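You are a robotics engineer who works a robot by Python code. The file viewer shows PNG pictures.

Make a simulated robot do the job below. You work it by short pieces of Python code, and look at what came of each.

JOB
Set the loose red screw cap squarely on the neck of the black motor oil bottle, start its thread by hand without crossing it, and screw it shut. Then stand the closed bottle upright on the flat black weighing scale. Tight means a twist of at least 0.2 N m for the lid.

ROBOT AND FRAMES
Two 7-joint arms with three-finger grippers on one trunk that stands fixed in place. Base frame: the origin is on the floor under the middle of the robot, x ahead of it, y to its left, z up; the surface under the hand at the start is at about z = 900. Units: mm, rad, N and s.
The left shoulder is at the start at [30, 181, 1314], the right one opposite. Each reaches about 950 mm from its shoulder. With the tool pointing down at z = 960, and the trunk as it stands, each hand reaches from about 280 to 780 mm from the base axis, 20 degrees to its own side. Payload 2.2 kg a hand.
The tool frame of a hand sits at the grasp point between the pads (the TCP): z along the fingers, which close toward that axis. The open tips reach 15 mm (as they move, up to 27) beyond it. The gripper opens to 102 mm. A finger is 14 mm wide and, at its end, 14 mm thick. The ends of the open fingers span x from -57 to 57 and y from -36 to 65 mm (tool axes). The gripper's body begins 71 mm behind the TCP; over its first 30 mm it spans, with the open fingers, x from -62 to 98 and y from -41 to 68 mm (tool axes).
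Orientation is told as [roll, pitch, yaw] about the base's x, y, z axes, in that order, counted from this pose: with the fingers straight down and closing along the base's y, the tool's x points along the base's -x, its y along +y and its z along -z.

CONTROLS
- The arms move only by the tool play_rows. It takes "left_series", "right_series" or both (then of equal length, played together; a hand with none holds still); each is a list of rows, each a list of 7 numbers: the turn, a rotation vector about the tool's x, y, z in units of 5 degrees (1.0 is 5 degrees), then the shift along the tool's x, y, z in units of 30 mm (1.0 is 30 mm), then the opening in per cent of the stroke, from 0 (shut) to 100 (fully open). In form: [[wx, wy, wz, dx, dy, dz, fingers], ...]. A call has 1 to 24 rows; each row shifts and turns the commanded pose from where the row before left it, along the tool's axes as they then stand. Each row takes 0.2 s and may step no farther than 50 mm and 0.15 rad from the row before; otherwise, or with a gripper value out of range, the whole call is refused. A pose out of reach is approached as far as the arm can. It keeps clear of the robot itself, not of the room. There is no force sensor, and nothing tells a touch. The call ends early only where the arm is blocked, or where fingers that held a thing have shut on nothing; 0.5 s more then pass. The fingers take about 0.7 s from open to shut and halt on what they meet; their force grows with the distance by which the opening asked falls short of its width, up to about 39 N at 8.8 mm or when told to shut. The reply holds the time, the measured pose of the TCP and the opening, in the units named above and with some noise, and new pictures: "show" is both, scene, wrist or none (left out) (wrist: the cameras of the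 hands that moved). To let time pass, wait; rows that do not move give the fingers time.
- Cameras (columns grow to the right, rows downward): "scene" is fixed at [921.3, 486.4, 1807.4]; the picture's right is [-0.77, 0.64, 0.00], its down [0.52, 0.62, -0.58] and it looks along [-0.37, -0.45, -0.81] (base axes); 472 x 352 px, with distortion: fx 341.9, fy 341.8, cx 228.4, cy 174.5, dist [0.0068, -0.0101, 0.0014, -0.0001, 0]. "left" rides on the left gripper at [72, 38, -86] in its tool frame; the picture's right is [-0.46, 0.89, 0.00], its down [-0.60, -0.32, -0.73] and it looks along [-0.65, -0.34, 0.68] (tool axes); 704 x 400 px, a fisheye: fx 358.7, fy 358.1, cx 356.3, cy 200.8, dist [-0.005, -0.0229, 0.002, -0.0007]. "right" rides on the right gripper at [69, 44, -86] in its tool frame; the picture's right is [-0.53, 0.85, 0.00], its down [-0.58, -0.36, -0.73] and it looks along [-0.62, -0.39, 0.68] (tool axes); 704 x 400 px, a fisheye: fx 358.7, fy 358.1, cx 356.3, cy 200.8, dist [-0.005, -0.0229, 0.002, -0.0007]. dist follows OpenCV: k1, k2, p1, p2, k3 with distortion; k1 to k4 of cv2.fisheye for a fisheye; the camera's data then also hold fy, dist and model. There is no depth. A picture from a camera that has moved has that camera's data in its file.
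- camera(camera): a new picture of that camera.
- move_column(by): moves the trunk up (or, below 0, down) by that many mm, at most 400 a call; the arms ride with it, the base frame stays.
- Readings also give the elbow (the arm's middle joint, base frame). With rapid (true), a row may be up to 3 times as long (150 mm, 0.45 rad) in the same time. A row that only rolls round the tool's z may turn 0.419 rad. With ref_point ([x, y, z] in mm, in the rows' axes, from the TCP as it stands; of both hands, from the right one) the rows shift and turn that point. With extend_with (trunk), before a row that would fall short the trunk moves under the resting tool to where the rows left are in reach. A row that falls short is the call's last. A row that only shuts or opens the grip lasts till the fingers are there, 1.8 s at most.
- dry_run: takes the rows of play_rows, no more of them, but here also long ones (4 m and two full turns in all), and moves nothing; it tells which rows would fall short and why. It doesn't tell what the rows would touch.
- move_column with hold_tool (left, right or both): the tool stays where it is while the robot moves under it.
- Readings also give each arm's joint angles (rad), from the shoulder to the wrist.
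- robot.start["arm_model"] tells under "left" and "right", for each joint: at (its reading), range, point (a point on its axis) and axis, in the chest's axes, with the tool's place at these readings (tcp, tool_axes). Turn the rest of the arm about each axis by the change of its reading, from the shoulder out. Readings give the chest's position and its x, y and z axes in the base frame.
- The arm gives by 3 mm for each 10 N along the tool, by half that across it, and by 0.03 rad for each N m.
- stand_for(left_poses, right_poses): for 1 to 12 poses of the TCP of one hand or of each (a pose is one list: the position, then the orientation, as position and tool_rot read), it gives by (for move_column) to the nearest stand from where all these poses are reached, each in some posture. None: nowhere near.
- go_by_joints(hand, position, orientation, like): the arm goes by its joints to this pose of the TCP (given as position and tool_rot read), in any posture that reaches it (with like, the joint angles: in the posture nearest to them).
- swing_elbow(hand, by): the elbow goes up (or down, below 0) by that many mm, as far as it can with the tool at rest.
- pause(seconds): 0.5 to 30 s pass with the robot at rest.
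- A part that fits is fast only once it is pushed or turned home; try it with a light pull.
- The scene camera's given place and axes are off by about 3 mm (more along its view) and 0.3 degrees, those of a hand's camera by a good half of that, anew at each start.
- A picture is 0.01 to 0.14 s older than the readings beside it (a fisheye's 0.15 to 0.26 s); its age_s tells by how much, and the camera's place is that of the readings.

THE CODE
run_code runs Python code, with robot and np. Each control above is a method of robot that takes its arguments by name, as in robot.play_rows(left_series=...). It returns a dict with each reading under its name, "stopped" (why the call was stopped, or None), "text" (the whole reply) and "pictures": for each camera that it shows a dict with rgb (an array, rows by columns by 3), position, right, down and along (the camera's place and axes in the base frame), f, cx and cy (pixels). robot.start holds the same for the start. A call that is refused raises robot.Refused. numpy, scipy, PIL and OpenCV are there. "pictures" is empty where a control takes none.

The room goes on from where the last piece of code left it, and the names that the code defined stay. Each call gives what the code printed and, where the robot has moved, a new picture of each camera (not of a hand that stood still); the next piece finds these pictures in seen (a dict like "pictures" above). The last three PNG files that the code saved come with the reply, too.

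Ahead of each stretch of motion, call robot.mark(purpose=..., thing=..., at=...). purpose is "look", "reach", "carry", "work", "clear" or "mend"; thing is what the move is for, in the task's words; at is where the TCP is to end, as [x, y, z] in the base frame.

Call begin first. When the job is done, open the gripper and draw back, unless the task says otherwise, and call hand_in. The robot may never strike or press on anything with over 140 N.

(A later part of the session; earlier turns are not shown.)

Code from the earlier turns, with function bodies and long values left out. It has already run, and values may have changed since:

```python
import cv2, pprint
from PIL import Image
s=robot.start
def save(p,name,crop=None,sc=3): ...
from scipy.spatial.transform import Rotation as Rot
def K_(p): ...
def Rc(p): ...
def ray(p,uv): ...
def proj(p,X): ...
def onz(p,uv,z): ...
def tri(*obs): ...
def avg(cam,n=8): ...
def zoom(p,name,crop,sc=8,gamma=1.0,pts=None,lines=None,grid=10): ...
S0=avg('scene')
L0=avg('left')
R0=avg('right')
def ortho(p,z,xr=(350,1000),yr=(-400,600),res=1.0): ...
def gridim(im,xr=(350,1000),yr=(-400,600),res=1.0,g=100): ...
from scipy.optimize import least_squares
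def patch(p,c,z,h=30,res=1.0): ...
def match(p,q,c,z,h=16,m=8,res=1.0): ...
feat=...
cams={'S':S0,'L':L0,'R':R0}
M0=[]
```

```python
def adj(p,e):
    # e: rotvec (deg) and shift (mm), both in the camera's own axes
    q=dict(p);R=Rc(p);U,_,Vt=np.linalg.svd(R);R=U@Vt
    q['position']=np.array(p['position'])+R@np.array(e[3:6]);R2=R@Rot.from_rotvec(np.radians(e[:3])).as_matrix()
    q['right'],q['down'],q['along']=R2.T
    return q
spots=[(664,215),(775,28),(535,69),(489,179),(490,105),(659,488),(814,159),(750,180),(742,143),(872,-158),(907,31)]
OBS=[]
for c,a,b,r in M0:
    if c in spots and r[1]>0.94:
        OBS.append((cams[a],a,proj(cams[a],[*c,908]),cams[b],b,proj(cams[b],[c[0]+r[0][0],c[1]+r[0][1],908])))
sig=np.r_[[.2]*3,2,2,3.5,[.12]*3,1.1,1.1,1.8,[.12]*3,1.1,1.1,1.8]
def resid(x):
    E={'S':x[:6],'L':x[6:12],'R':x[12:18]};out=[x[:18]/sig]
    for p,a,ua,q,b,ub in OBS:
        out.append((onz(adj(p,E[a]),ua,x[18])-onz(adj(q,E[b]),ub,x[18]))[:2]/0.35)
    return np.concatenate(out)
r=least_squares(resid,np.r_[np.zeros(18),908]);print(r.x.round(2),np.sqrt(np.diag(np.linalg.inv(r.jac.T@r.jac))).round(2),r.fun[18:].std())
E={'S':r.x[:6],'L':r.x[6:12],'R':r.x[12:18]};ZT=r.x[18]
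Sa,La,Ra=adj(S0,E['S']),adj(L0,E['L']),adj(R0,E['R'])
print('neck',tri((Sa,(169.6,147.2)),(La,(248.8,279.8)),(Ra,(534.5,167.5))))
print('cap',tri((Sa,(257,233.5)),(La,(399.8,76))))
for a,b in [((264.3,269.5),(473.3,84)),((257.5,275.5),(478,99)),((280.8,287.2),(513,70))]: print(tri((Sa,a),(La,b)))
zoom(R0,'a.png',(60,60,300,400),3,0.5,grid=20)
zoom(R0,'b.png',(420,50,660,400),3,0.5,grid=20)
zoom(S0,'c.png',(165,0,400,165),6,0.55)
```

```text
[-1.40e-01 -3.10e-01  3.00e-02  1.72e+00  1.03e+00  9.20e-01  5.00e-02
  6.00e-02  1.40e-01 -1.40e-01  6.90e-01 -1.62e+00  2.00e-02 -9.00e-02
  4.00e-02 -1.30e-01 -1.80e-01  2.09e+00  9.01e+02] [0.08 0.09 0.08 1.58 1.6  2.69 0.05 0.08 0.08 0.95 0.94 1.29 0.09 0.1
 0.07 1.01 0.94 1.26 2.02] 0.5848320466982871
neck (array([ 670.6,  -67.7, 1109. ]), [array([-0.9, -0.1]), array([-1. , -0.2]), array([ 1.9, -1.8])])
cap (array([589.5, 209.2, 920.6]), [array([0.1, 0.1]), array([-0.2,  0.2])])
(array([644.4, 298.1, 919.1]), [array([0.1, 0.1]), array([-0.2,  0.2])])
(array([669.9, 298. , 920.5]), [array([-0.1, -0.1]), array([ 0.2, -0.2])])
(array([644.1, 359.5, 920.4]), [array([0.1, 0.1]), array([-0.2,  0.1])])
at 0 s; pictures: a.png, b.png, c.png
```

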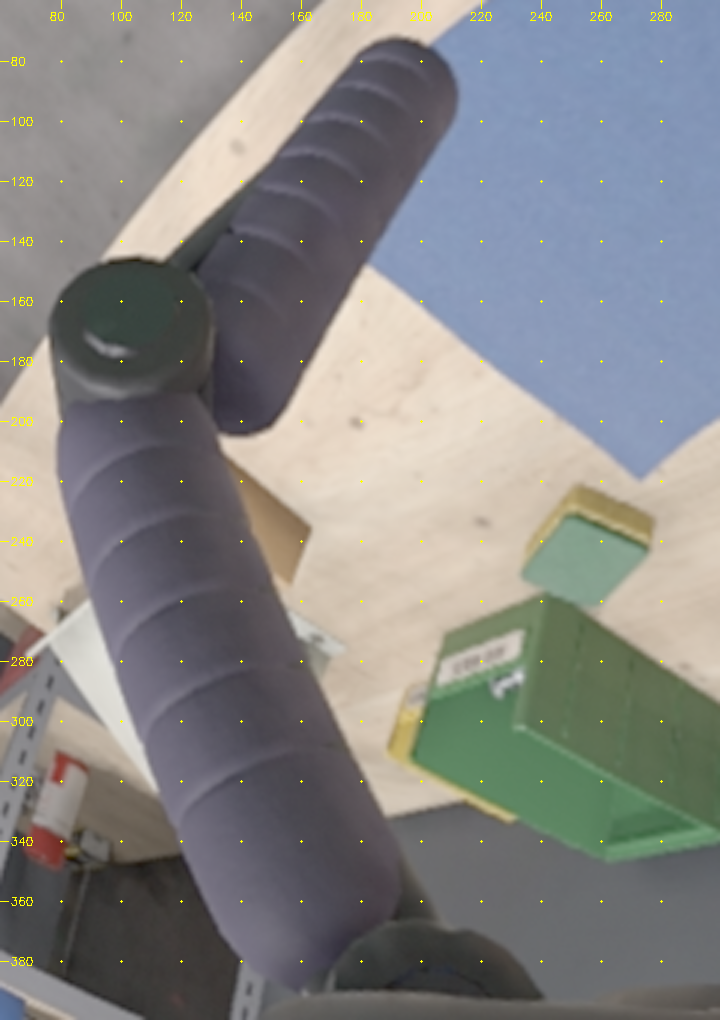

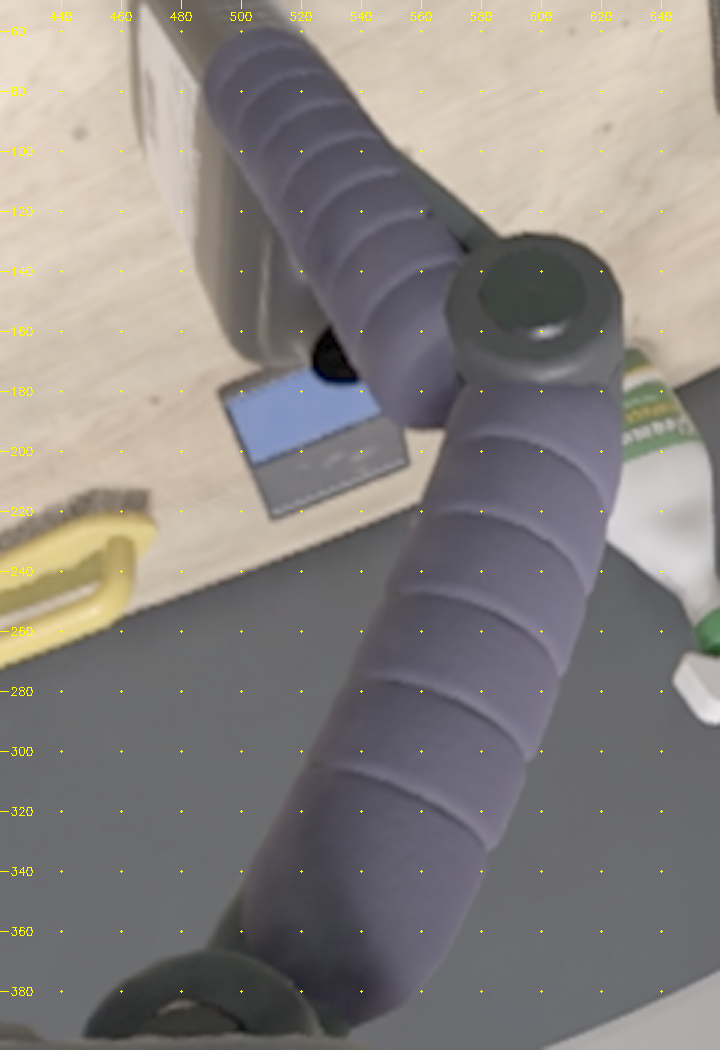

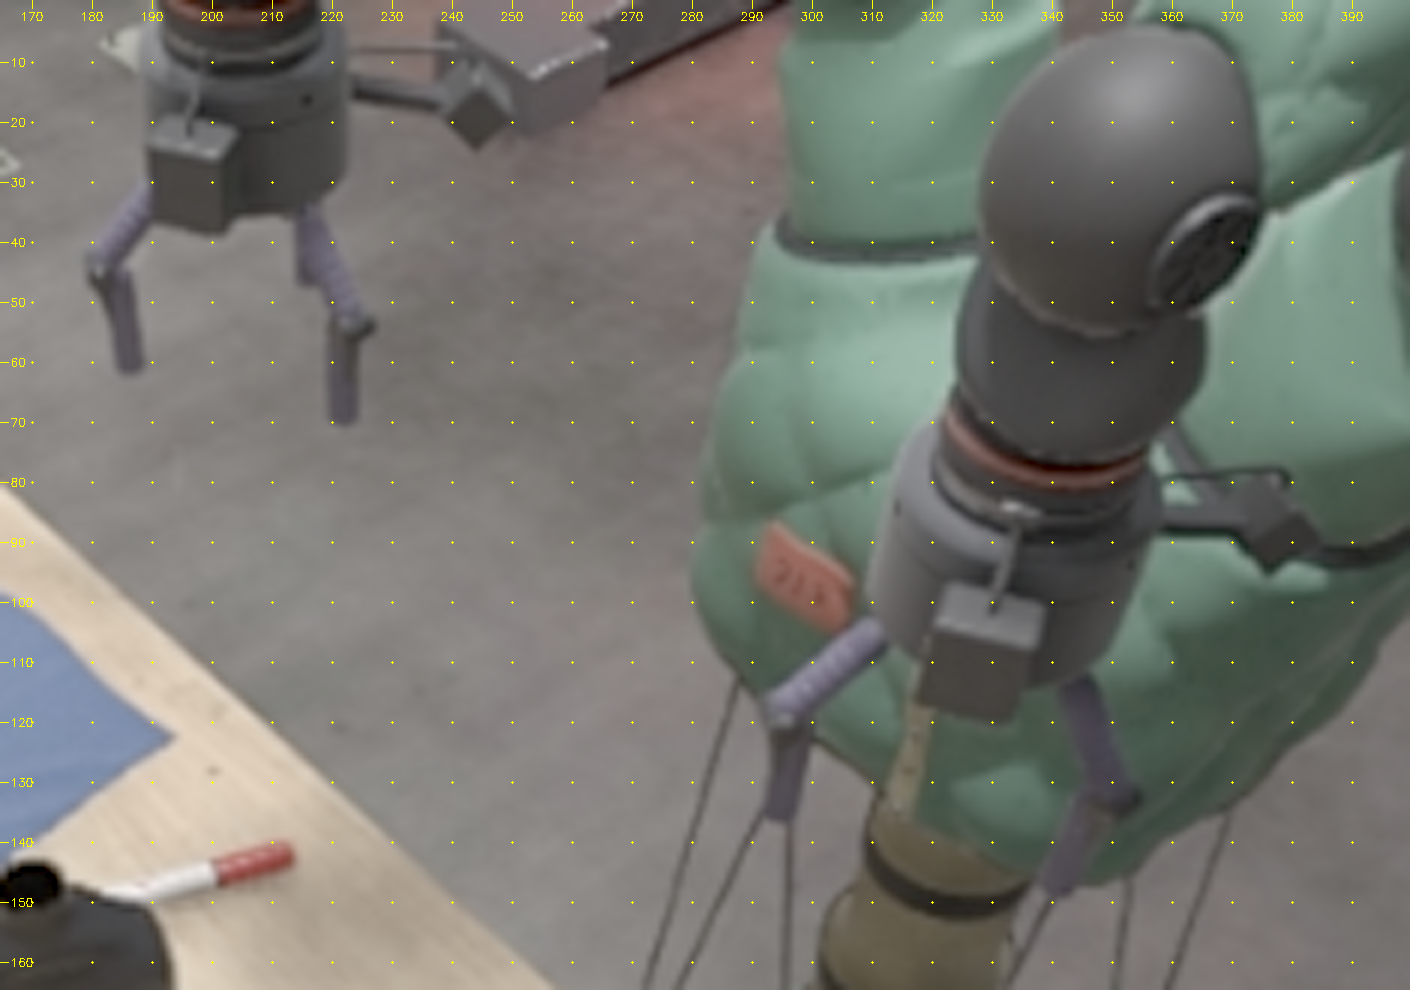

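```python
RD=np.diag([-1.,1,-1])
def Rtool(rpy): return Rot.from_euler('xyz',rpy).as_matrix()@RD
def rpy_of(R): return Rot.from_matrix(R@RD).as_euler('xyz')
def pose(st,h): return np.array(st[h+'_position'],float),Rtool(st[h+'_tool_rot'])
def in_tool(p,st,h):
    t,R=pose(st,h);q=dict(p);q['position']=R.T@(np.array(p['position'])-t)
    for k in('right','down','along'): q[k]=R.T@p[k]
    return q
Rt=in_tool(R0,s,'right');Lt=in_tool(L0,s,'left')
print(Rt['position'],Lt['position'],Rc(Rt),Rc(Lt))
def onplane(p,uv,ang):
    a=np.radians(ang);n=np.array([-np.sin(a),np.cos(a),0]);d=ray(p,uv);o=p['position']
    X=o-d*(o@n)/(d@n);return np.round([X[0]*np.cos(a)+X[1]*np.sin(a),X[2]],1)
for n,uv in dict(tip=(508,78),padbase=(562,166),knuckle=(598,172),proxbase=(536,352),base=(478,398)).items(): print(n,onplane(Rt,uv,90))
for n,uv in dict(tip=(192,91),padbase=(138,182),knuckle=(104,186),proxbase=(160,355),base=(210,398)).items(): print(n,onplane(Rt,uv,-30))
def circ(c,r,n=48):
    a=np.linspace(0,2*np.pi,n);return np.c_[c[0]+r*np.cos(a),c[1]+r*np.sin(a),np.full(n,c[2])]
def fingers(Rr,zs):
    return [circ((Rr*np.cos(np.radians(a)),Rr*np.sin(np.radians(a)),z),7) for a in(90,-30,210) for z in zs]
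zoom(Rt,'a.png',(60,40,660,400),2,0.5,grid=0,lines=fingers(58,(15,0,-30)))
zoom(Lt,'b.png',(60,40,660,400),2,0.5,grid=0,lines=fingers(58,(15,0,-30)))
def rrect(c,yaw,a,b,r,z,n=8):
    P=[]
    for sx,sy,a0 in((1,1,0),(-1,1,90),(-1,-1,180),(1,-1,270)):
        for t in np.radians(np.linspace(a0,a0+90,n)): P.append([sx*(a-r)+r*np.cos(t),sy*(b-r)+r*np.sin(t)])
    P.append(P[0]);P=np.array(P);y=np.radians(yaw);P=P@np.array([[np.cos(y),np.sin(y)],[-np.sin(y),np.cos(y)]])+c[:2]
    return np.c_[P,np.full(len(P),z)]
# silhouette points of the body
sil={'S':[(152.3,165),(156.3,180),(159.2,190),(161.5,196.5),(165,199.4),(170,199),(180,196.3),(190,193.3),(195.5,190.5),(197,186),(196.2,180),(194.7,170),(193.2,160)],
'L':[(229.6,222),(235,200),(241.8,180),(248.7,160),(252,155),(260,153),(270,152.7),(276,156),(283,172),(289.5,197),(287.3,220),(284,240),(282,252)],
'R':[(484,137),(475,118),(467,101),(463.5,80),(462,55),(463.2,42),(468,34.5),(480,30.5),(492,30.7),(510,47),(530,71),(546,94)]}
def sd_hull(p,X,pts):
    uv=proj(p,X).astype(np.float32);h=cv2.convexHull(uv*16)
    return np.array([cv2.pointPolygonTest(h,(float(a*16),float(b*16)),True)/16 for a,b in pts])
def bres(x):
    X=np.r_[rrect(x[:2],x[2],x[3],x[4],x[5],x[6]),rrect(x[:2],x[2],x[3],x[4],x[5],x[7])]
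    return np.concatenate([sd_hull(p,X,sil[k]) for k,p in(('S',Sa),('L',La),('R',Ra))]+[[(x[6]-904)/2,(x[7]-1055)/5]])
rb=least_squares(bres,[668,-66,-18,53,24,12,904,1055],diff_step=1e-3);print(rb.x.round(1),rb.fun.round(1))
x=rb.x
LL=[rrect(x[:2],x[2],x[3],x[4],x[5],z) for z in(x[6],x[7])]+[circ((670.6,-67.7,1109),15)]
zoom(Sa,'t1.png',(135,130,215,215),7,0.55,lines=LL);zoom(La,'t2.png',(215,140,315,289),4,0.55,lines=LL);zoom(Ra,'t3.png',(445,0,585,199),3,0.55,lines=LL)
def hcat(names,out):
    ims=[np.array(Image.open(n)) for n in names];H=max(i.shape[0] for i in ims)
    Image.fromarray(np.hstack([np.pad(i,((0,H-i.shape[0]),(0,4),(0,0))) for i in ims])).save(out)
    import os
    for n in names: os.remove(n)
hcat(['t1.png','t2.png','t3.png'],'c.png')
```

```text
[ 69.14163092  44.08332497 -85.77502745] [ 73.65936316  40.75965934 -85.95928333] [[-5.35245965e-01 -5.75604324e-01 -6.18289282e-01]
 [ 8.44765420e-01 -3.64808512e-01 -3.91736526e-01]
 [-1.80010912e-04 -7.31811528e-01  6.81474129e-01]] [[-0.46598507 -0.6049842  -0.64565788]
 [ 0.88483092 -0.31537418 -0.34312826]
 [ 0.00398483 -0.73111574  0.68225721]]
tip [59.7 16.4]
padbase [ 59.3 -27.5]
knuckle [ 66.8 -33.6]
proxbase [ 39.9 -67.9]
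base [ 27.4 -73.9]
tip [61.8 14.2]
padbase [ 61.2 -29.5]
knuckle [ 69.1 -34.3]
proxbase [ 42.6 -68.7]
base [ 31.4 -74.6]
[ 669.3  -65.8  -20.7   57.1   27.6   19.7  907.  1053.7] [ 0.3 -0.2 -0.4 -0.2 -0.2 -0.  -0.2 -0.1  0.3  0.2  0.1  0.2  0.2  0.5
 -0.9 -0.3  0.3  0.3  0.2  0.4  0.8  1.   1.2 -0.3 -0.3 -0.2  0.8  0.2
 -0.3 -0.4 -0.7  0.5  0.3 -0.3 -0.1 -1.  -0.7  0.1  1.5 -0.3]
at 0 s; pictures: a.png, b.png, c.png
```

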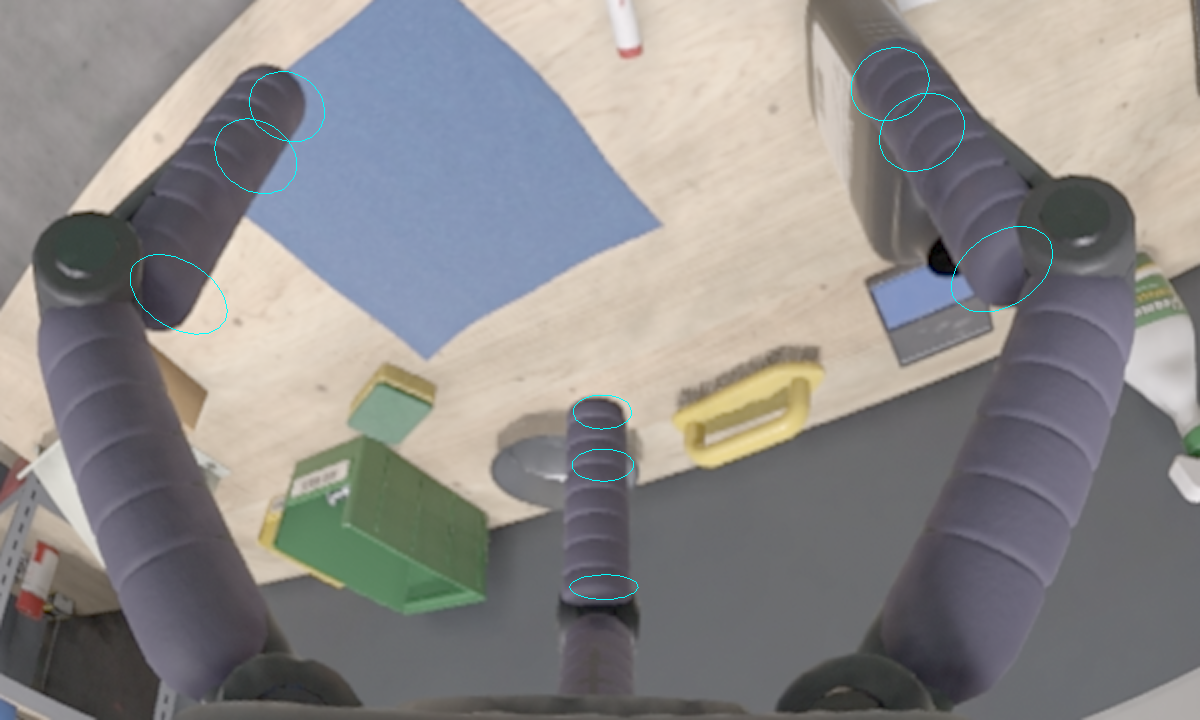

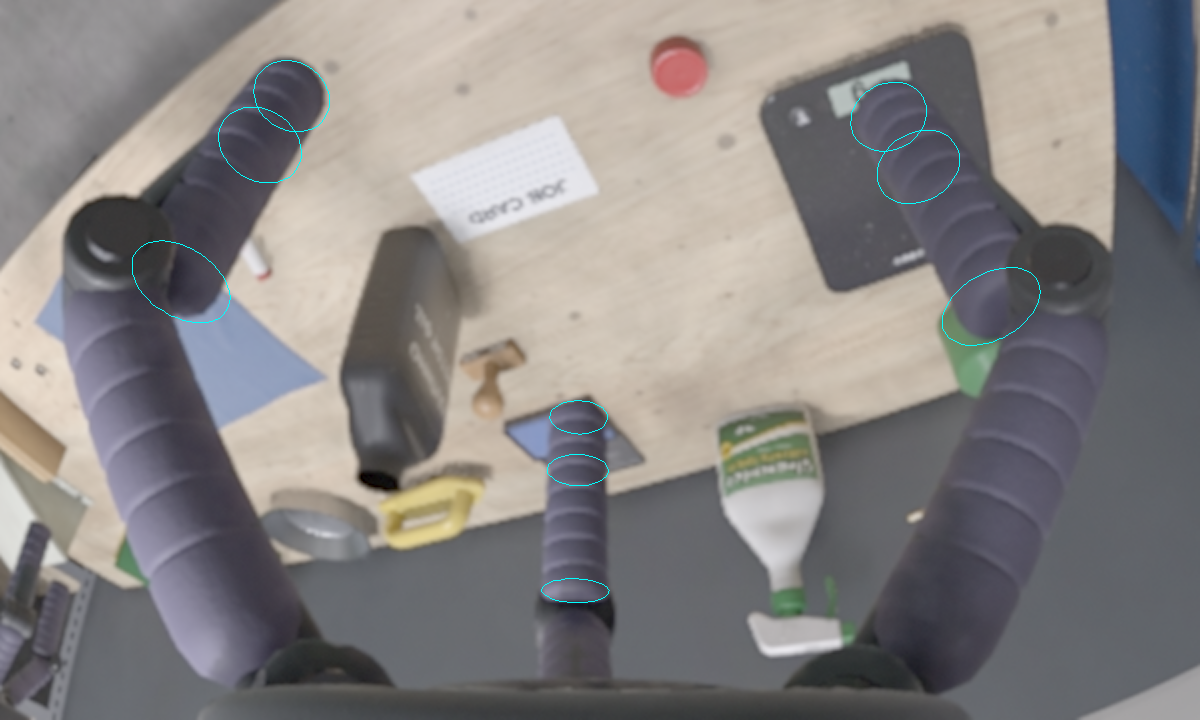

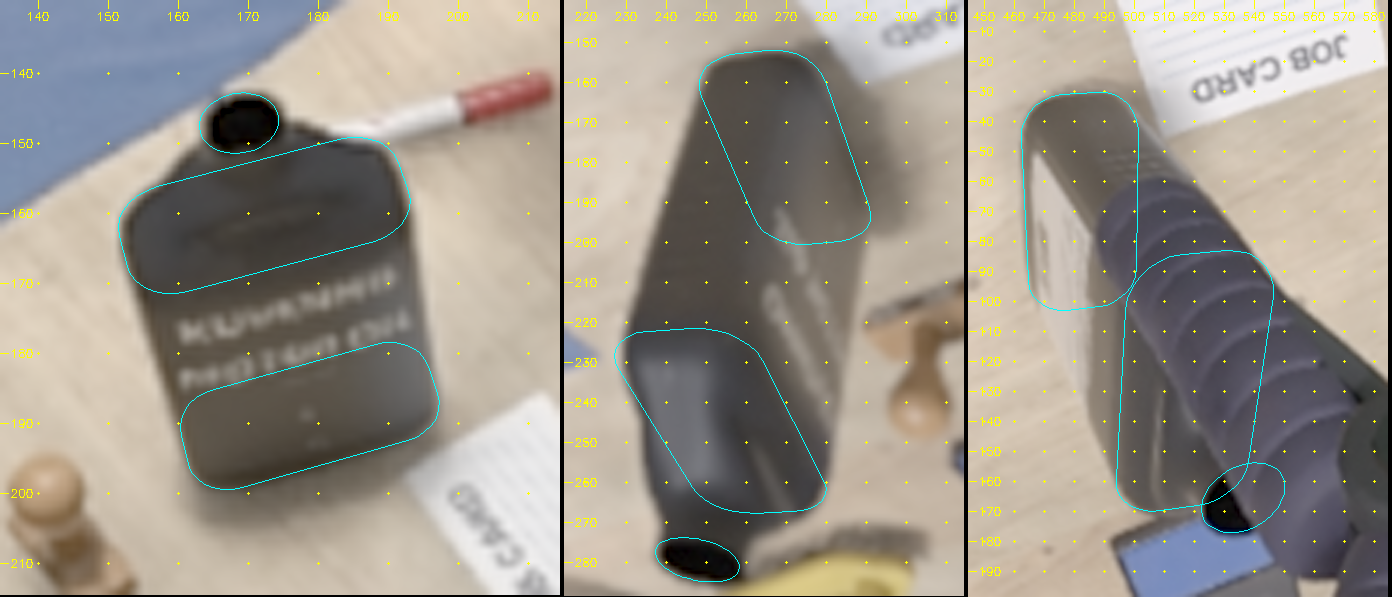

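```python
from scipy.spatial.transform import Slerp
AM=s['arm_model']
def fk(h,q,st=s):
    m=AM[h];R=np.eye(3);t=np.zeros(3);pts=[]
    for i in range(7):
        p=np.array(m['point'][i]);a=np.array(m['axis'][i]);a/=np.linalg.norm(a)
        pts.append(R@p+t)
        Ri=Rot.from_rotvec(a*(q[i]-m['at'][i])).as_matrix();t=t+R@(p-Ri@p);R=R@Ri
    C=np.array(st['chest axes']).T;c=np.array(st['chest position'])
    return C@(R@m['tcp']+t)+c,C@R@np.array(m['tool_axes']).T,np.array(pts)@C.T+c
def ik(h,t,R,q0,st=s):
    lo,hi=np.array(AM[h]['range']).T
    def f(q):
        a,b,_=fk(h,q,st);return np.r_[(a-t),300*Rot.from_matrix(b@R.T).as_rotvec(),1.0*(q-q0)]
    r=least_squares(f,np.clip(q0,lo+1e-4,hi-1e-4),bounds=(lo,hi));return r.x,np.linalg.norm(r.fun[:6])
def Rdown(yaw): return Rtool([0,0,np.radians(yaw)])
def Rside(yaw,tilt,roll=60):
    return Rot.from_euler('z',yaw,degrees=True).as_matrix()@Rot.from_euler('y',-90+tilt,degrees=True).as_matrix()@RD@Rot.from_euler('z',roll,degrees=True).as_matrix()
CMD={'left':[np.array([444.2,219.4,1263.9]),Rdown(0),100.],'right':[np.array([472.8,-146.3,1262.7]),Rdown(0),100.]}
def rows_of(h,path,start=None):
    t,R,_=start or CMD[h];rows=[]
    for t2,R2,o in path:
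        w=Rot.from_matrix(R.T@R2).as_rotvec();d=R.T@(t2-t)
        rows.append([*map(float,np.degrees(w)/5),*map(float,d/30),float(o)]);t,R=t2,R2
    return rows
def ease(n,a=0.25):
    u=(np.arange(n)+.5)/n;v=np.minimum(1,np.minimum(u,1-u)/a);return np.cumsum(v)/v.sum()
def bez(P,u):
    P=[np.array(p,float) for p in P]
    while len(P)>1: P=[a*(1-u)+b*u for a,b in zip(P[:-1],P[1:])]
    return P[0]
def seg(start,t,R,o,n,via=(),a=0.25):
    t0,R0_,o0=start;w=Rot.from_matrix(R0_.T@R).as_rotvec()
    us=np.linspace(0,1,200);B=np.array([bez([t0,*via,t],u) for u in us]);L=np.r_[0,np.cumsum(np.linalg.norm(np.diff(B,axis=0),axis=1))]
    out=[]
    for u in ease(n,a):
        ub=np.interp(u*L[-1],L,us) if L[-1]>1e-6 else u
        out.append((bez([t0,*via,t],ub),R0_@Rot.from_rotvec(w*u).as_matrix(),float(np.clip(o0+(o-o0)*u,0,100))))
    return out
def simq(h,path,st,show=3):
    q=np.array(st[h+'_joint angles'])
    for i,(t,R,o) in enumerate(path):
        q,e=ik(h,t,R,q,st)
        if i%show==show-1 or i==len(path)-1:
            pts=fk(h,q,st)[2];print(i,t.round(),q.round(2),round(e,1),'elbow',pts[3].round(),'wrist',pts[5].round())
    return q
BC=np.array([669.5,-66.]);BY=-20.5
bd=np.array([np.cos(np.radians(BY)),np.sin(np.radians(BY)),0]);bl=np.array([-bd[1],bd[0],0])
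TILT=10
RG=Rside(BY,TILT);print('cam offset',RG@[69,44,-86],'fingers',[(np.array([bd,bl,[0,0,1]])@RG@[46*np.cos(a),46*np.sin(a),0]).round() for a in np.radians([90,-30,210])])
G=np.r_[BC,992]-bd*12+bl*11.5
PRE=G-RG[:,2]*95+bl*3
pr=seg(CMD['right'],PRE,RG,100,20);pr2=seg(pr[-1],G,RG,100,6)
RS=Rside(30,TILT);SC=np.array([742,334,1012.])
pr3=seg(pr2[-1],SC,RS,100,18,via=[G+[0,0,90],SC+[0,0,90]])
simq('right',pr+pr2+pr3,s)
print(robot.dry_run(right_series=rows_of('right',pr+pr2[-1:]+pr3[8:9]+pr3[-1:]))['text'])
pl=seg(CMD['left'],np.array([589.5,209,932]),Rdown(70),60,18);pl2=seg(pl[-1],np.array([670,-66,1140.]),Rdown(120),60,18,via=[[590,209,1150],[670,-66,1280]])
pl3=[(pl2[-1][0],Rdown(120-a),60) for a in range(30,331,30)]
simq('left',pl+pl2+pl3,s)
print(robot.dry_run(left_series=rows_of('left',pl[-1:]+pl2[5::6]+pl3)))
```

```text
cam offset [-50.11216929 106.01937965  18.48409121] fingers [array([ 7., 23., 39.]), array([ -7.,  23., -39.]), array([  0., -46.,   0.])]
2 [ 479. -138. 1247.] [-0.2   0.1   0.44  1.72 -0.43  0.91  0.52] 0.0 elbow [ 174. -265. 1632.] wrist [ 459. -145. 1475.]
5 [ 497. -116. 1203.] [-0.2   0.    0.63  1.78 -0.68  0.53  0.98] 0.0 elbow [ 169. -261. 1620.] wrist [ 420. -132. 1418.]
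8 [ 517.  -90. 1153.] [-0.23 -0.38  1.41  1.42 -1.36  0.37  1.86] 0.0 elbow [ 139. -237. 1545.] wrist [ 381. -101. 1335.]
11 [ 538.  -63. 1102.] [-0.28 -0.25  1.66  1.25 -2.24  0.62  3.  ] 0.9 elbow [ 168. -203. 1492.] wrist [ 356.  -54. 1240.]
14 [ 559.  -37. 1051.] [-0.41  0.2   1.66  0.78 -1.98  0.91  3.  ] 78.8 elbow [ 219. -134. 1430.] wrist [ 402.   39. 1190.]
17 [ 573.  -19. 1015.] [-0.48  0.81  1.66  0.03 -1.89  1.14  3.  ] 109.0 elbow [ 228.  -70. 1309.] wrist [ 437.  119. 1106.]
20 [ 582.  -18. 1007.] [-0.47  0.81  1.66  0.03 -1.89  1.14  3.  ] 112.9 elbow [ 229.  -72. 1310.] wrist [ 440.  115. 1108.]
23 [638. -41. 997.] [-0.35  0.76  1.66  0.03 -1.98  1.    3.  ] 101.1 elbow [ 241.  -97. 1311.] wrist [ 473.   67. 1112.]
26 [662. -51. 996.] [-0.31  0.79  1.61  0.03 -2.01  0.96  3.  ] 97.3 elbow [ 251. -103. 1308.] wrist [ 492.   51. 1111.]
29 [ 669.  -16. 1035.] [-0.36  0.71  1.66  0.03 -2.04  0.89  3.  ] 84.4 elbow [ 241. -100. 1324.] wrist [ 486.   65. 1141.]
32 [ 688.   75. 1062.] [-0.45  0.76  1.57  0.03 -2.08  0.77  3.  ] 70.7 elbow [ 245.  -75. 1329.] wrist [ 486.  111. 1162.]
35 [ 708.  171. 1070.] [-0.52  0.99  1.3   0.03 -2.12  0.64  3.  ] 62.1 elbow [ 265.  -35. 1312.] wrist [ 504.  167. 1161.]
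38 [ 728.  267. 1061.] [-0.57  1.36  0.88  0.03 -2.17  0.48  3.  ] 54.0 elbow [ 289.   11. 1270.] wrist [ 532.  224. 1142.]
41 [ 741.  331. 1026.] [-0.55  2.06  0.03  0.03 -2.22  0.25  3.  ] 37.6 elbow [ 293.   46. 1169.] wrist [ 560.  252. 1086.]
43 [ 742.  334. 1012.] [-0.55  2.06  0.04  0.03 -2.24  0.22  3.  ] 40.0 elbow [ 293.   44. 1167.] wrist [ 561.  248. 1080.]
right hand would fall short: row 13, 14, 15, 16, 17, 18, 19, 20, 21, 22, 23 (row 13: joint 3, 7 at its end (1 is at the shoulder); short by 18.0 mm and 0.122 rad; another posture of the arm reaches the last pose; with extend_with the robot looks for a place from which the rows are in reach)
2 [ 455.  219. 1239.] [-0.04  0.08  0.36  1.79 -0.43  0.97  0.39] 0.0 elbow [ 159.  293. 1635.] wrist [ 455.  219. 1468.]
5 [ 485.  217. 1171.] [ 0.01  0.21  0.43  1.71 -0.48  0.84  0.66] 0.0 elbow [ 213.  289. 1604.] wrist [ 485.  217. 1400.]
8 [ 517.  214. 1098.] [ 0.05  0.38  0.49  1.58 -0.53  0.74  0.96] 0.0 elbow [ 268.  285. 1558.] wrist [ 517.  214. 1326.]
11 [ 549.  212. 1024.] [ 0.09  0.57  0.53  1.41 -0.57  0.68  1.24] 0.0 elbow [ 314.  279. 1501.] wrist [ 549.  212. 1253.]
14 [579. 210. 956.] [ 0.13  0.77  0.53  1.22 -0.59  0.66  1.48] 0.0 elbow [ 349.  271. 1438.] wrist [ 579.  210. 1185.]
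17 [590. 209. 932.] [ 0.14  0.85  0.52  1.15 -0.59  0.66  1.56] 0.0 elbow [ 359.  267. 1414.] wrist [ 589.  209. 1161.]
20 [590. 207. 967.] [ 0.11  0.78  0.52  1.19 -0.56  0.7   1.61] 0.0 elbow [ 350.  267. 1440.] wrist [ 590.  207. 1195.]
23 [ 599.  176. 1058.] [ 0.01  0.65  0.48  1.23 -0.48  0.83  1.8 ] 0.0 elbow [ 330.  250. 1494.] wrist [ 599.  176. 1287.]
26 [ 618.  113. 1139.] [-0.14  0.65  0.42  1.15 -0.41  1.01  2.04] 0.0 elbow [ 323.  214. 1522.] wrist [ 618.  113. 1368.]
29 [ 643.   26. 1192.] [-0.29  0.8   0.32  0.96 -0.36  1.2   2.3 ] 0.0 elbow [ 335.  158. 1514.] wrist [ 643.   26. 1420.]
32 [ 668.  -58. 1174.] [-0.38  1.08  0.2   0.7  -0.34  1.31  2.52] 0.0 elbow [ 360.   93. 1457.] wrist [ 668.  -59. 1402.]
35 [ 670.  -66. 1140.] [-0.38  1.13  0.21  0.68 -0.34  1.27  2.6 ] 0.0 elbow [ 365.   87. 1438.] wrist [ 670.  -66. 1369.]
38 [ 670.  -66. 1140.] [-0.38  1.15  0.16  0.72 -0.34  1.26  1.03] 0.0 elbow [ 367.   88. 1441.] wrist [ 670.  -66. 1369.]
41 [ 670.  -66. 1140.] [-0.37  1.17  0.11  0.76 -0.34  1.25 -0.54] 0.0 elbow [ 367.   88. 1444.] wrist [ 670.  -66. 1369.]
44 [ 670.  -66. 1140.] [-0.38  1.19  0.07  0.79 -0.34  1.24 -2.11] 0.0 elbow [ 368.   89. 1445.] wrist [ 670.  -66. 1369.]
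46 [ 670.  -66. 1140.] [-0.4   1.26 -0.2   1.09 -0.41  1.13 -3.  ] 30.0 elbow [ 361.   90. 1472.] wrist [ 646.  -78. 1366.]
{'stopped': None, 'text': 'left hand would fall short: row 15 (row 15: joint 7 at its end (1 is at the shoulder); short by 2.0 mm and 0.14 rad; another posture of the arm reaches the last pose; with extend_with the robot looks for a place from which the rows are in reach)', 'left hand would fall short': 'row 15 (row 15: joint 7 at its end (1 is at the shoulder); short by 2.0 mm and 0.14 rad; another posture of the arm reaches the last pose; with extend_with the robot looks for a place from which the rows are in reach)', 'pictures': {}}
at 0 s; pictures: scene
```

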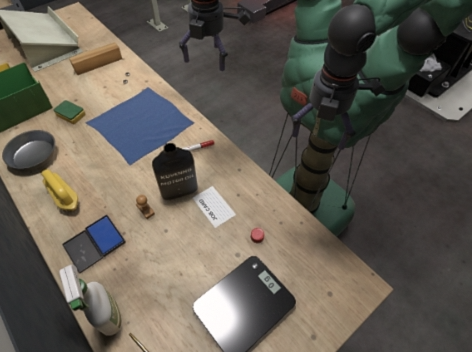

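```python
for TILT in (10,20):
  for roll in (-120,):
    RG=Rside(BY,TILT,roll);print('TILT',TILT,'cam offset',(RG@[69,44,-86]).round(),'fingers',[(np.array([bd,bl,[0,0,1]])@RG@[46*np.cos(a),46*np.sin(a),0]).round() for a in np.radians([90,-30,210])])
    G=np.r_[BC,995]-bd*12-bl*11.5
    PRE=G-RG[:,2]*95-bl*3
    pr=seg(CMD['right'],PRE,RG,100,20);pr2=seg(pr[-1],G,RG,100,6)
    RS=Rside(15,TILT,roll);SC=np.array([738,315,1015.])
    pr3=seg(pr2[-1],SC,RS,100,18,via=[G+[0,0,90],SC+[0,0,90]])
    simq('right',pr+pr2+pr3,s)
    print(robot.dry_run(right_series=rows_of('right',pr+pr2[-1:]+pr3[8:9]+pr3[-1:]))['text'])
```

```text
TILT 10 cam offset [-109.  -47.   11.] fingers [array([ -7., -23., -39.]), array([  7., -23.,  39.]), array([ 0., 46.,  0.])]
2 [ 478. -140. 1248.] [-0.25  0.16  0.42  1.68 -0.51  1.02  0.46] 0.0 elbow [ 188. -253. 1629.] wrist [ 470. -120. 1475.]
5 [ 494. -122. 1204.] [-0.35  0.24  0.52  1.68 -0.87  0.98  0.59] 0.0 elbow [ 218. -215. 1612.] wrist [ 455.  -52. 1418.]
8 [ 513. -101. 1154.] [-0.44  0.35  0.66  1.65 -1.29  1.02  0.76] 0.0 elbow [ 251. -166. 1577.] wrist [ 426.   10. 1334.]
11 [ 532.  -81. 1104.] [-0.47  0.52  0.79  1.58 -1.7   1.16  0.88] 0.0 elbow [ 283. -120. 1522.] wrist [ 394.   45. 1236.]
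14 [ 550.  -60. 1053.] [-0.43  0.73  0.87  1.47 -2.07  1.37  0.88] 0.0 elbow [ 313.  -90. 1447.] wrist [ 367.   51. 1134.]
17 [ 563.  -45. 1018.] [-0.35  0.9   0.9   1.37 -2.36  1.53  0.78] 0.0 elbow [ 330.  -88. 1386.] wrist [ 356.   40. 1064.]
20 [ 572.  -45. 1010.] [-0.32  0.94  0.89  1.34 -2.43  1.55  0.74] 0.0 elbow [ 336.  -93. 1373.] wrist [ 361.   34. 1050.]
23 [ 629.  -64. 1000.] [-0.23  1.01  0.81  1.23 -2.52  1.46  0.67] 0.0 elbow [ 352. -116. 1355.] wrist [ 418.   15. 1039.]
26 [654. -72. 999.] [-0.19  1.04  0.77  1.19 -2.55  1.41  0.64] 0.0 elbow [ 358. -125. 1349.] wrist [ 443.    5. 1038.]
29 [ 662.  -37. 1038.] [-0.26  0.96  0.76  1.24 -2.55  1.35  0.61] 0.0 elbow [ 351. -114. 1382.] wrist [ 445.   24. 1077.]
32 [ 682.   55. 1065.] [-0.39  1.01  0.7   1.17 -2.52  1.24  0.55] 0.0 elbow [ 343.  -70. 1393.] wrist [ 459.   86. 1105.]
35 [ 703.  151. 1073.] [-0.5   1.15  0.59  1.02 -2.51  1.1   0.48] 0.0 elbow [ 336.  -26. 1376.] wrist [ 478.  152. 1113.]
38 [ 723.  247. 1064.] [-0.57  1.39  0.44  0.8  -2.51  0.92  0.39] 0.0 elbow [ 329.   17. 1332.] wrist [ 500.  217. 1104.]
41 [ 737.  312. 1029.] [-0.59  1.72  0.23  0.53 -2.51  0.74  0.31] 0.0 elbow [ 317.   46. 1256.] wrist [ 519.  258. 1069.]
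43 [ 738.  315. 1015.] [-0.58  1.78  0.19  0.49 -2.54  0.71  0.32] 0.0 elbow [ 314.   46. 1238.] wrist [ 521.  257. 1055.]
every row is in reach
TILT 20 cam offset [-105.  -48.   26.] fingers [array([-14., -23., -37.]), array([ 14., -23.,  37.]), array([ 0., 46.,  0.])]
2 [ 479. -140. 1249.] [-0.24  0.16  0.42  1.68 -0.5   1.02  0.44] 0.0 elbow [ 188. -254. 1629.] wrist [ 472. -123. 1476.]
5 [ 495. -122. 1208.] [-0.34  0.23  0.5   1.68 -0.81  0.97  0.51] 0.0 elbow [ 216. -220. 1614.] wrist [ 460.  -60. 1425.]
8 [ 515. -102. 1161.] [-0.41  0.33  0.62  1.66 -1.21  0.96  0.64] 0.0 elbow [ 246. -178. 1585.] wrist [ 436.   -4. 1352.]
11 [ 534.  -82. 1114.] [-0.45  0.46  0.75  1.61 -1.62  1.04  0.75] 0.0 elbow [ 274. -138. 1541.] wrist [ 407.   30. 1267.]
14 [ 553.  -61. 1067.] [-0.43  0.62  0.85  1.53 -2.    1.19  0.77] 0.0 elbow [ 302. -109. 1482.] wrist [ 382.   40. 1178.]
17 [ 567.  -47. 1034.] [-0.37  0.75  0.89  1.45 -2.27  1.32  0.71] 0.0 elbow [ 320. -103. 1433.] wrist [ 370.   34. 1117.]
20 [ 576.  -46. 1025.] [-0.35  0.79  0.89  1.43 -2.34  1.33  0.68] 0.0 elbow [ 326. -105. 1420.] wrist [ 374.   29. 1103.]
23 [ 630.  -64. 1004.] [-0.25  0.89  0.82  1.29 -2.42  1.26  0.62] 0.0 elbow [ 346. -124. 1392.] wrist [ 429.   11. 1082.]
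26 [654. -72. 999.] [-0.21  0.93  0.78  1.24 -2.45  1.21  0.59] 0.0 elbow [ 353. -132. 1382.] wrist [ 453.    2. 1077.]
29 [ 662.  -37. 1038.] [-0.28  0.86  0.76  1.29 -2.44  1.16  0.55] 0.0 elbow [ 344. -121. 1413.] wrist [ 455.   21. 1116.]
32 [ 682.   55. 1065.] [-0.41  0.93  0.69  1.21 -2.39  1.05  0.46] 0.0 elbow [ 337.  -78. 1421.] wrist [ 469.   85. 1144.]
35 [ 703.  151. 1073.] [-0.51  1.08  0.59  1.05 -2.36  0.92  0.36] 0.0 elbow [ 334.  -32. 1403.] wrist [ 488.  152. 1151.]
38 [ 723.  247. 1064.] [-0.58  1.32  0.43  0.83 -2.31  0.76  0.24] 0.0 elbow [ 330.   13. 1358.] wrist [ 511.  218. 1142.]
41 [ 737.  312. 1029.] [-0.6   1.64  0.23  0.58 -2.26  0.61  0.11] 0.0 elbow [ 322.   44. 1285.] wrist [ 529.  260. 1107.]
43 [ 738.  315. 1015.] [-0.59  1.7   0.2   0.54 -2.28  0.58  0.11] 0.0 elbow [ 321.   45. 1269.] wrist [ 531.  259. 1093.]
every row is in reach
at 0 s; pictures: scene
```

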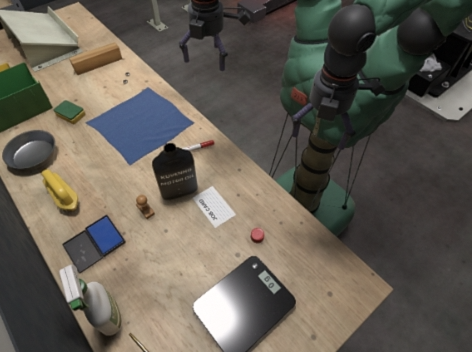

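```python
TILT=10;ROLL=-120
RG=Rside(BY,TILT,ROLL)
G=np.r_[BC,992]-bd*12-bl*11.5
PRE=G-RG[:,2]*85-bl*3
pr=seg(CMD['right'],PRE,RG,100,23,via=[PRE-RG[:,2]*70+[0,0,20]],a=0.2)
rr=np.array(rows_of('right',pr));print(np.linalg.norm(rr[:,:3],axis=1).max()*np.radians(5),np.linalg.norm(rr[:,3:6],axis=1).max()*30)
# check both arms together in the later poses
pl=[(np.array([589.5,209,932]),Rdown(70),60),(np.array([620,120,1170.]),Rdown(100),60),(np.array([670,-66,1190.]),Rdown(130),60),(np.array([670,-66,1125.]),Rdown(130),60)]+[(np.array([670,-66,1125.]),Rdown(130-a),60) for a in(80,160,240,320)]
print(robot.dry_run(left_series=rows_of('left',pl),right_series=rows_of('right',[pr[-1]]+[(G,RG,100)]*7))['text'])
print(robot.dry_run(right_series=rows_of('right',pr))['text'])
LOG=[]
def play(left=None,right=None,**kw):
    a={}
    if left: a['left_series']=rows_of('left',left)
    if right: a['right_series']=rows_of('right',right)
    st=robot.play_rows(**a,**kw)
    for h,p in(('left',left),('right',right)):
        if p: CMD[h]=list(p[-1])
    rep(st);return st
def rep(st):
    global ST
    ST=st;LOG.append((st,{h:list(CMD[h]) for h in CMD}))
    print('t',st['t'],'stopped',st['stopped'])
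    for h in('left','right'):
        t,R=pose(st,h);print(h,t,'err',(t-CMD[h][0]).round(1),'roterr(mrad)',(1000*Rot.from_matrix(R@CMD[h][1].T).as_rotvec()).round(1),'open',st[h+'_opening'],'q',st[h+'_joint angles'])
robot.mark(purpose='reach',thing='black motor oil bottle',at=[float(v) for v in G])
st=play(right=pr);print(st['text'])
R1=avg('right');S1=avg('scene');st1=st
zoom(adj(R1,E['R']),'a.png',(0,0,704,400),2,0.6,grid=0,lines=LL)
```

```text
0.11424142242129717 16.551016002046378
every row is in reach
every row is in reach
t 5.8 stopped None
left [ 444.2  222.  1264.2] err [0.  2.6 0.3] roterr(mrad) [-1.  2.  1.] open 100.0 q [-0.063, 0.021, 0.335, 1.82, -0.412, 1.026, 0.288]
right [ 573.   -48.8 1007.7] err [-1.8 -2.7  0.9] roterr(mrad) [-6.1 -2.9  0.6] open 99.6 q [-0.316, 0.939, 0.894, 1.347, -2.435, 1.562, 0.744]
t: 5.8
left_position: [444.2, 222.0, 1264.2]
left_tool_rot: [-0.001, 0.002, 0.001]
left_opening: 100.0
left_joint angles: [-0.063, 0.021, 0.335, 1.82, -0.412, 1.026, 0.288]
left_elbow: [131.3, 294.3, 1644.9]
right_position: [573.0, -48.8, 1007.7]
right_tool_rot: [-1.375, 0.52, 1.311]
right_opening: 99.6
right_joint angles: [-0.316, 0.939, 0.894, 1.347, -2.435, 1.562, 0.744]
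right_elbow: [334.7, -97.1, 1374.0]
right joints allow a turn about the tool's z of: [2.269, -3.84]
trunk travel left (down, up): [-398.0, 142.0]
chest position: [3.8, 1.4, 1311.7]
chest axes: [[1.0, 0.0, -0.0028], [0.0, 1.0, -0.001], [0.0028, 0.001, 1.0]]
at 6 s; pictures: scene, right, a.png
```

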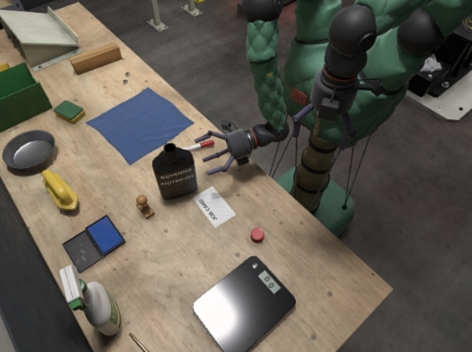

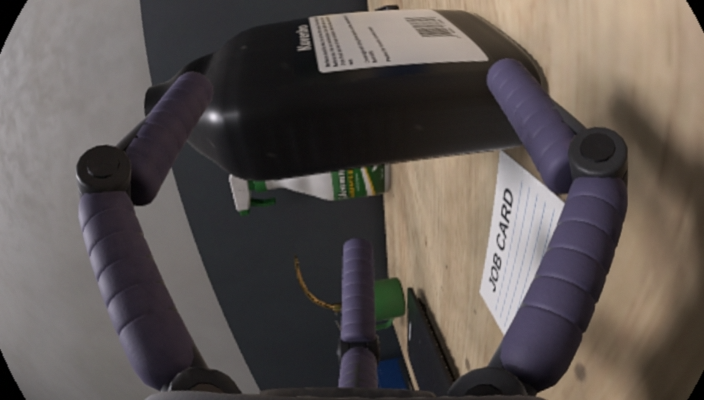

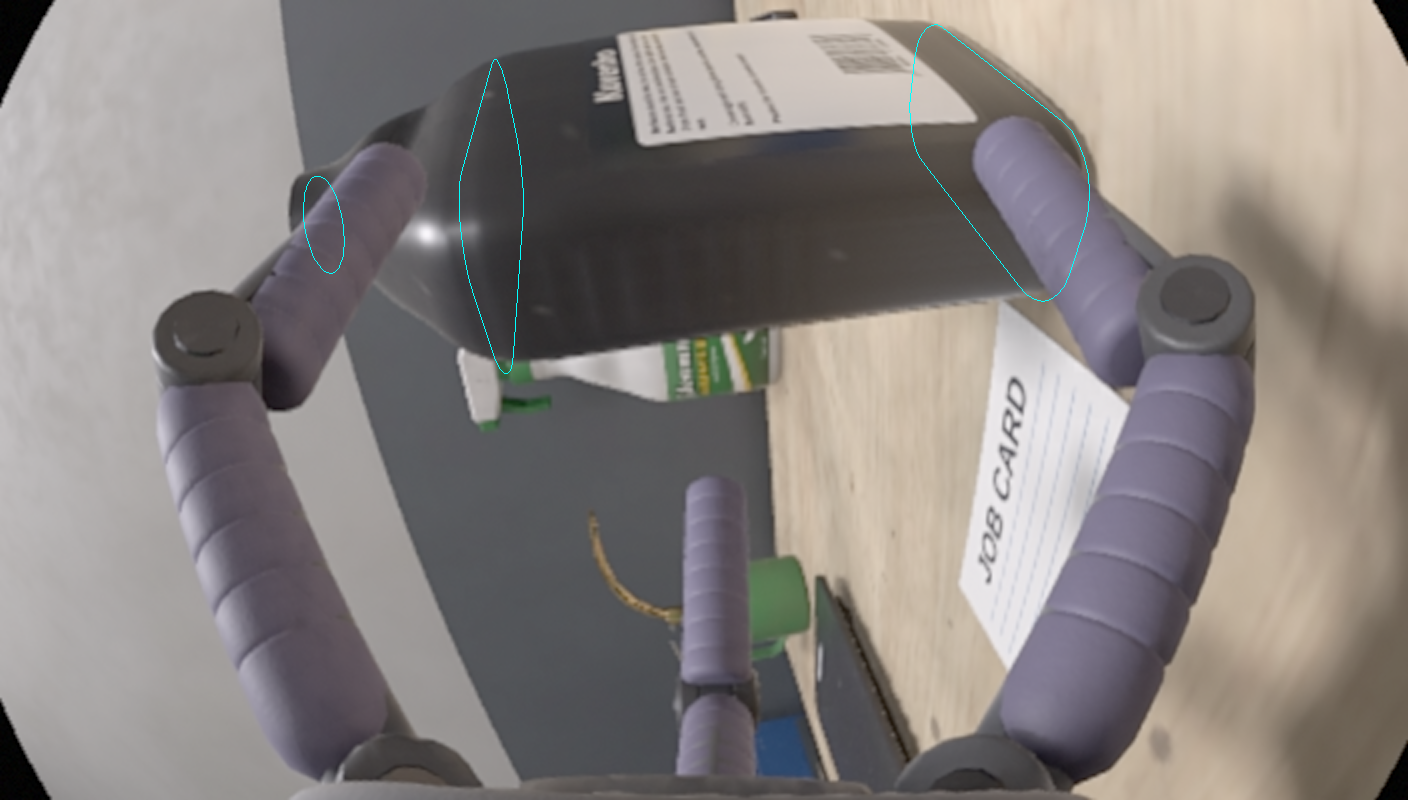

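```python
L1=avg('left')
for p,h in((R1,'right'),(L1,'left')):
    q=in_tool(p,st1,h);print(h,p['position'],q['position'].round(2),Rc(q).round(4).tolist())
print(L0['position'],Rc(L0),Rc(L1))
for i in range(3):
    r=robot.camera(camera='left');print(r.keys(),r['pictures']['left']['position'])
print(fk('left',st1['left_joint angles'],st1)[0],fk('left',s['left_joint angles'],s)[0],fk('right',st1['right_joint angles'],st1)[0],fk('right',s['right_joint angles'],s)[0])
zoom(R1,'a.png',(130,0,350,200),6,0.45)
zoom(R1,'b.png',(350,0,570,200),6,0.55)
zoom(L1,'c.png',(100,20,400,300),4,0.6,grid=20)
```

```text
right [ 463.7  -93.9 1019.6] [ 68.1   43.09 -87.33] [[-0.5336, -0.5768, -0.6186], [0.8459, -0.3631, -0.391], [0.001, -0.7318, 0.6815]]
left [ 371.5  259.8 1349.1] [ 72.83  37.79 -84.79] [[-0.4655, -0.6035, -0.6474], [0.885, -0.3167, -0.3411], [0.0008, -0.7317, 0.6816]]
[ 370.5  260.  1349.9] [[ 0.4651  0.6053  0.646 ]
 [ 0.8853 -0.3155 -0.3418]
 [-0.0031  0.7308 -0.6826]] [[ 0.4646  0.6053  0.6464]
 [ 0.8855 -0.3154 -0.3411]
 [-0.0026  0.7308 -0.6826]]
dict_keys(['stopped', 'text', 'taken', 'pictures']) [ 371.5  259.8 1349.1]
dict_keys(['stopped', 'text', 'taken', 'pictures']) [ 371.5  259.8 1349.1]
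dict_keys(['stopped', 'text', 'taken', 'pictures']) [ 371.5  259.8 1349.1]
[ 440.73203661  221.12582925 1266.00881003] [ 440.62003281  221.24216414 1267.4635182 ] [ 571.0013557   -47.73339127 1009.8887365 ] [ 469.52173987 -146.27652206 1265.33886027]
at 6 s; pictures: a.png, b.png, c.png
```

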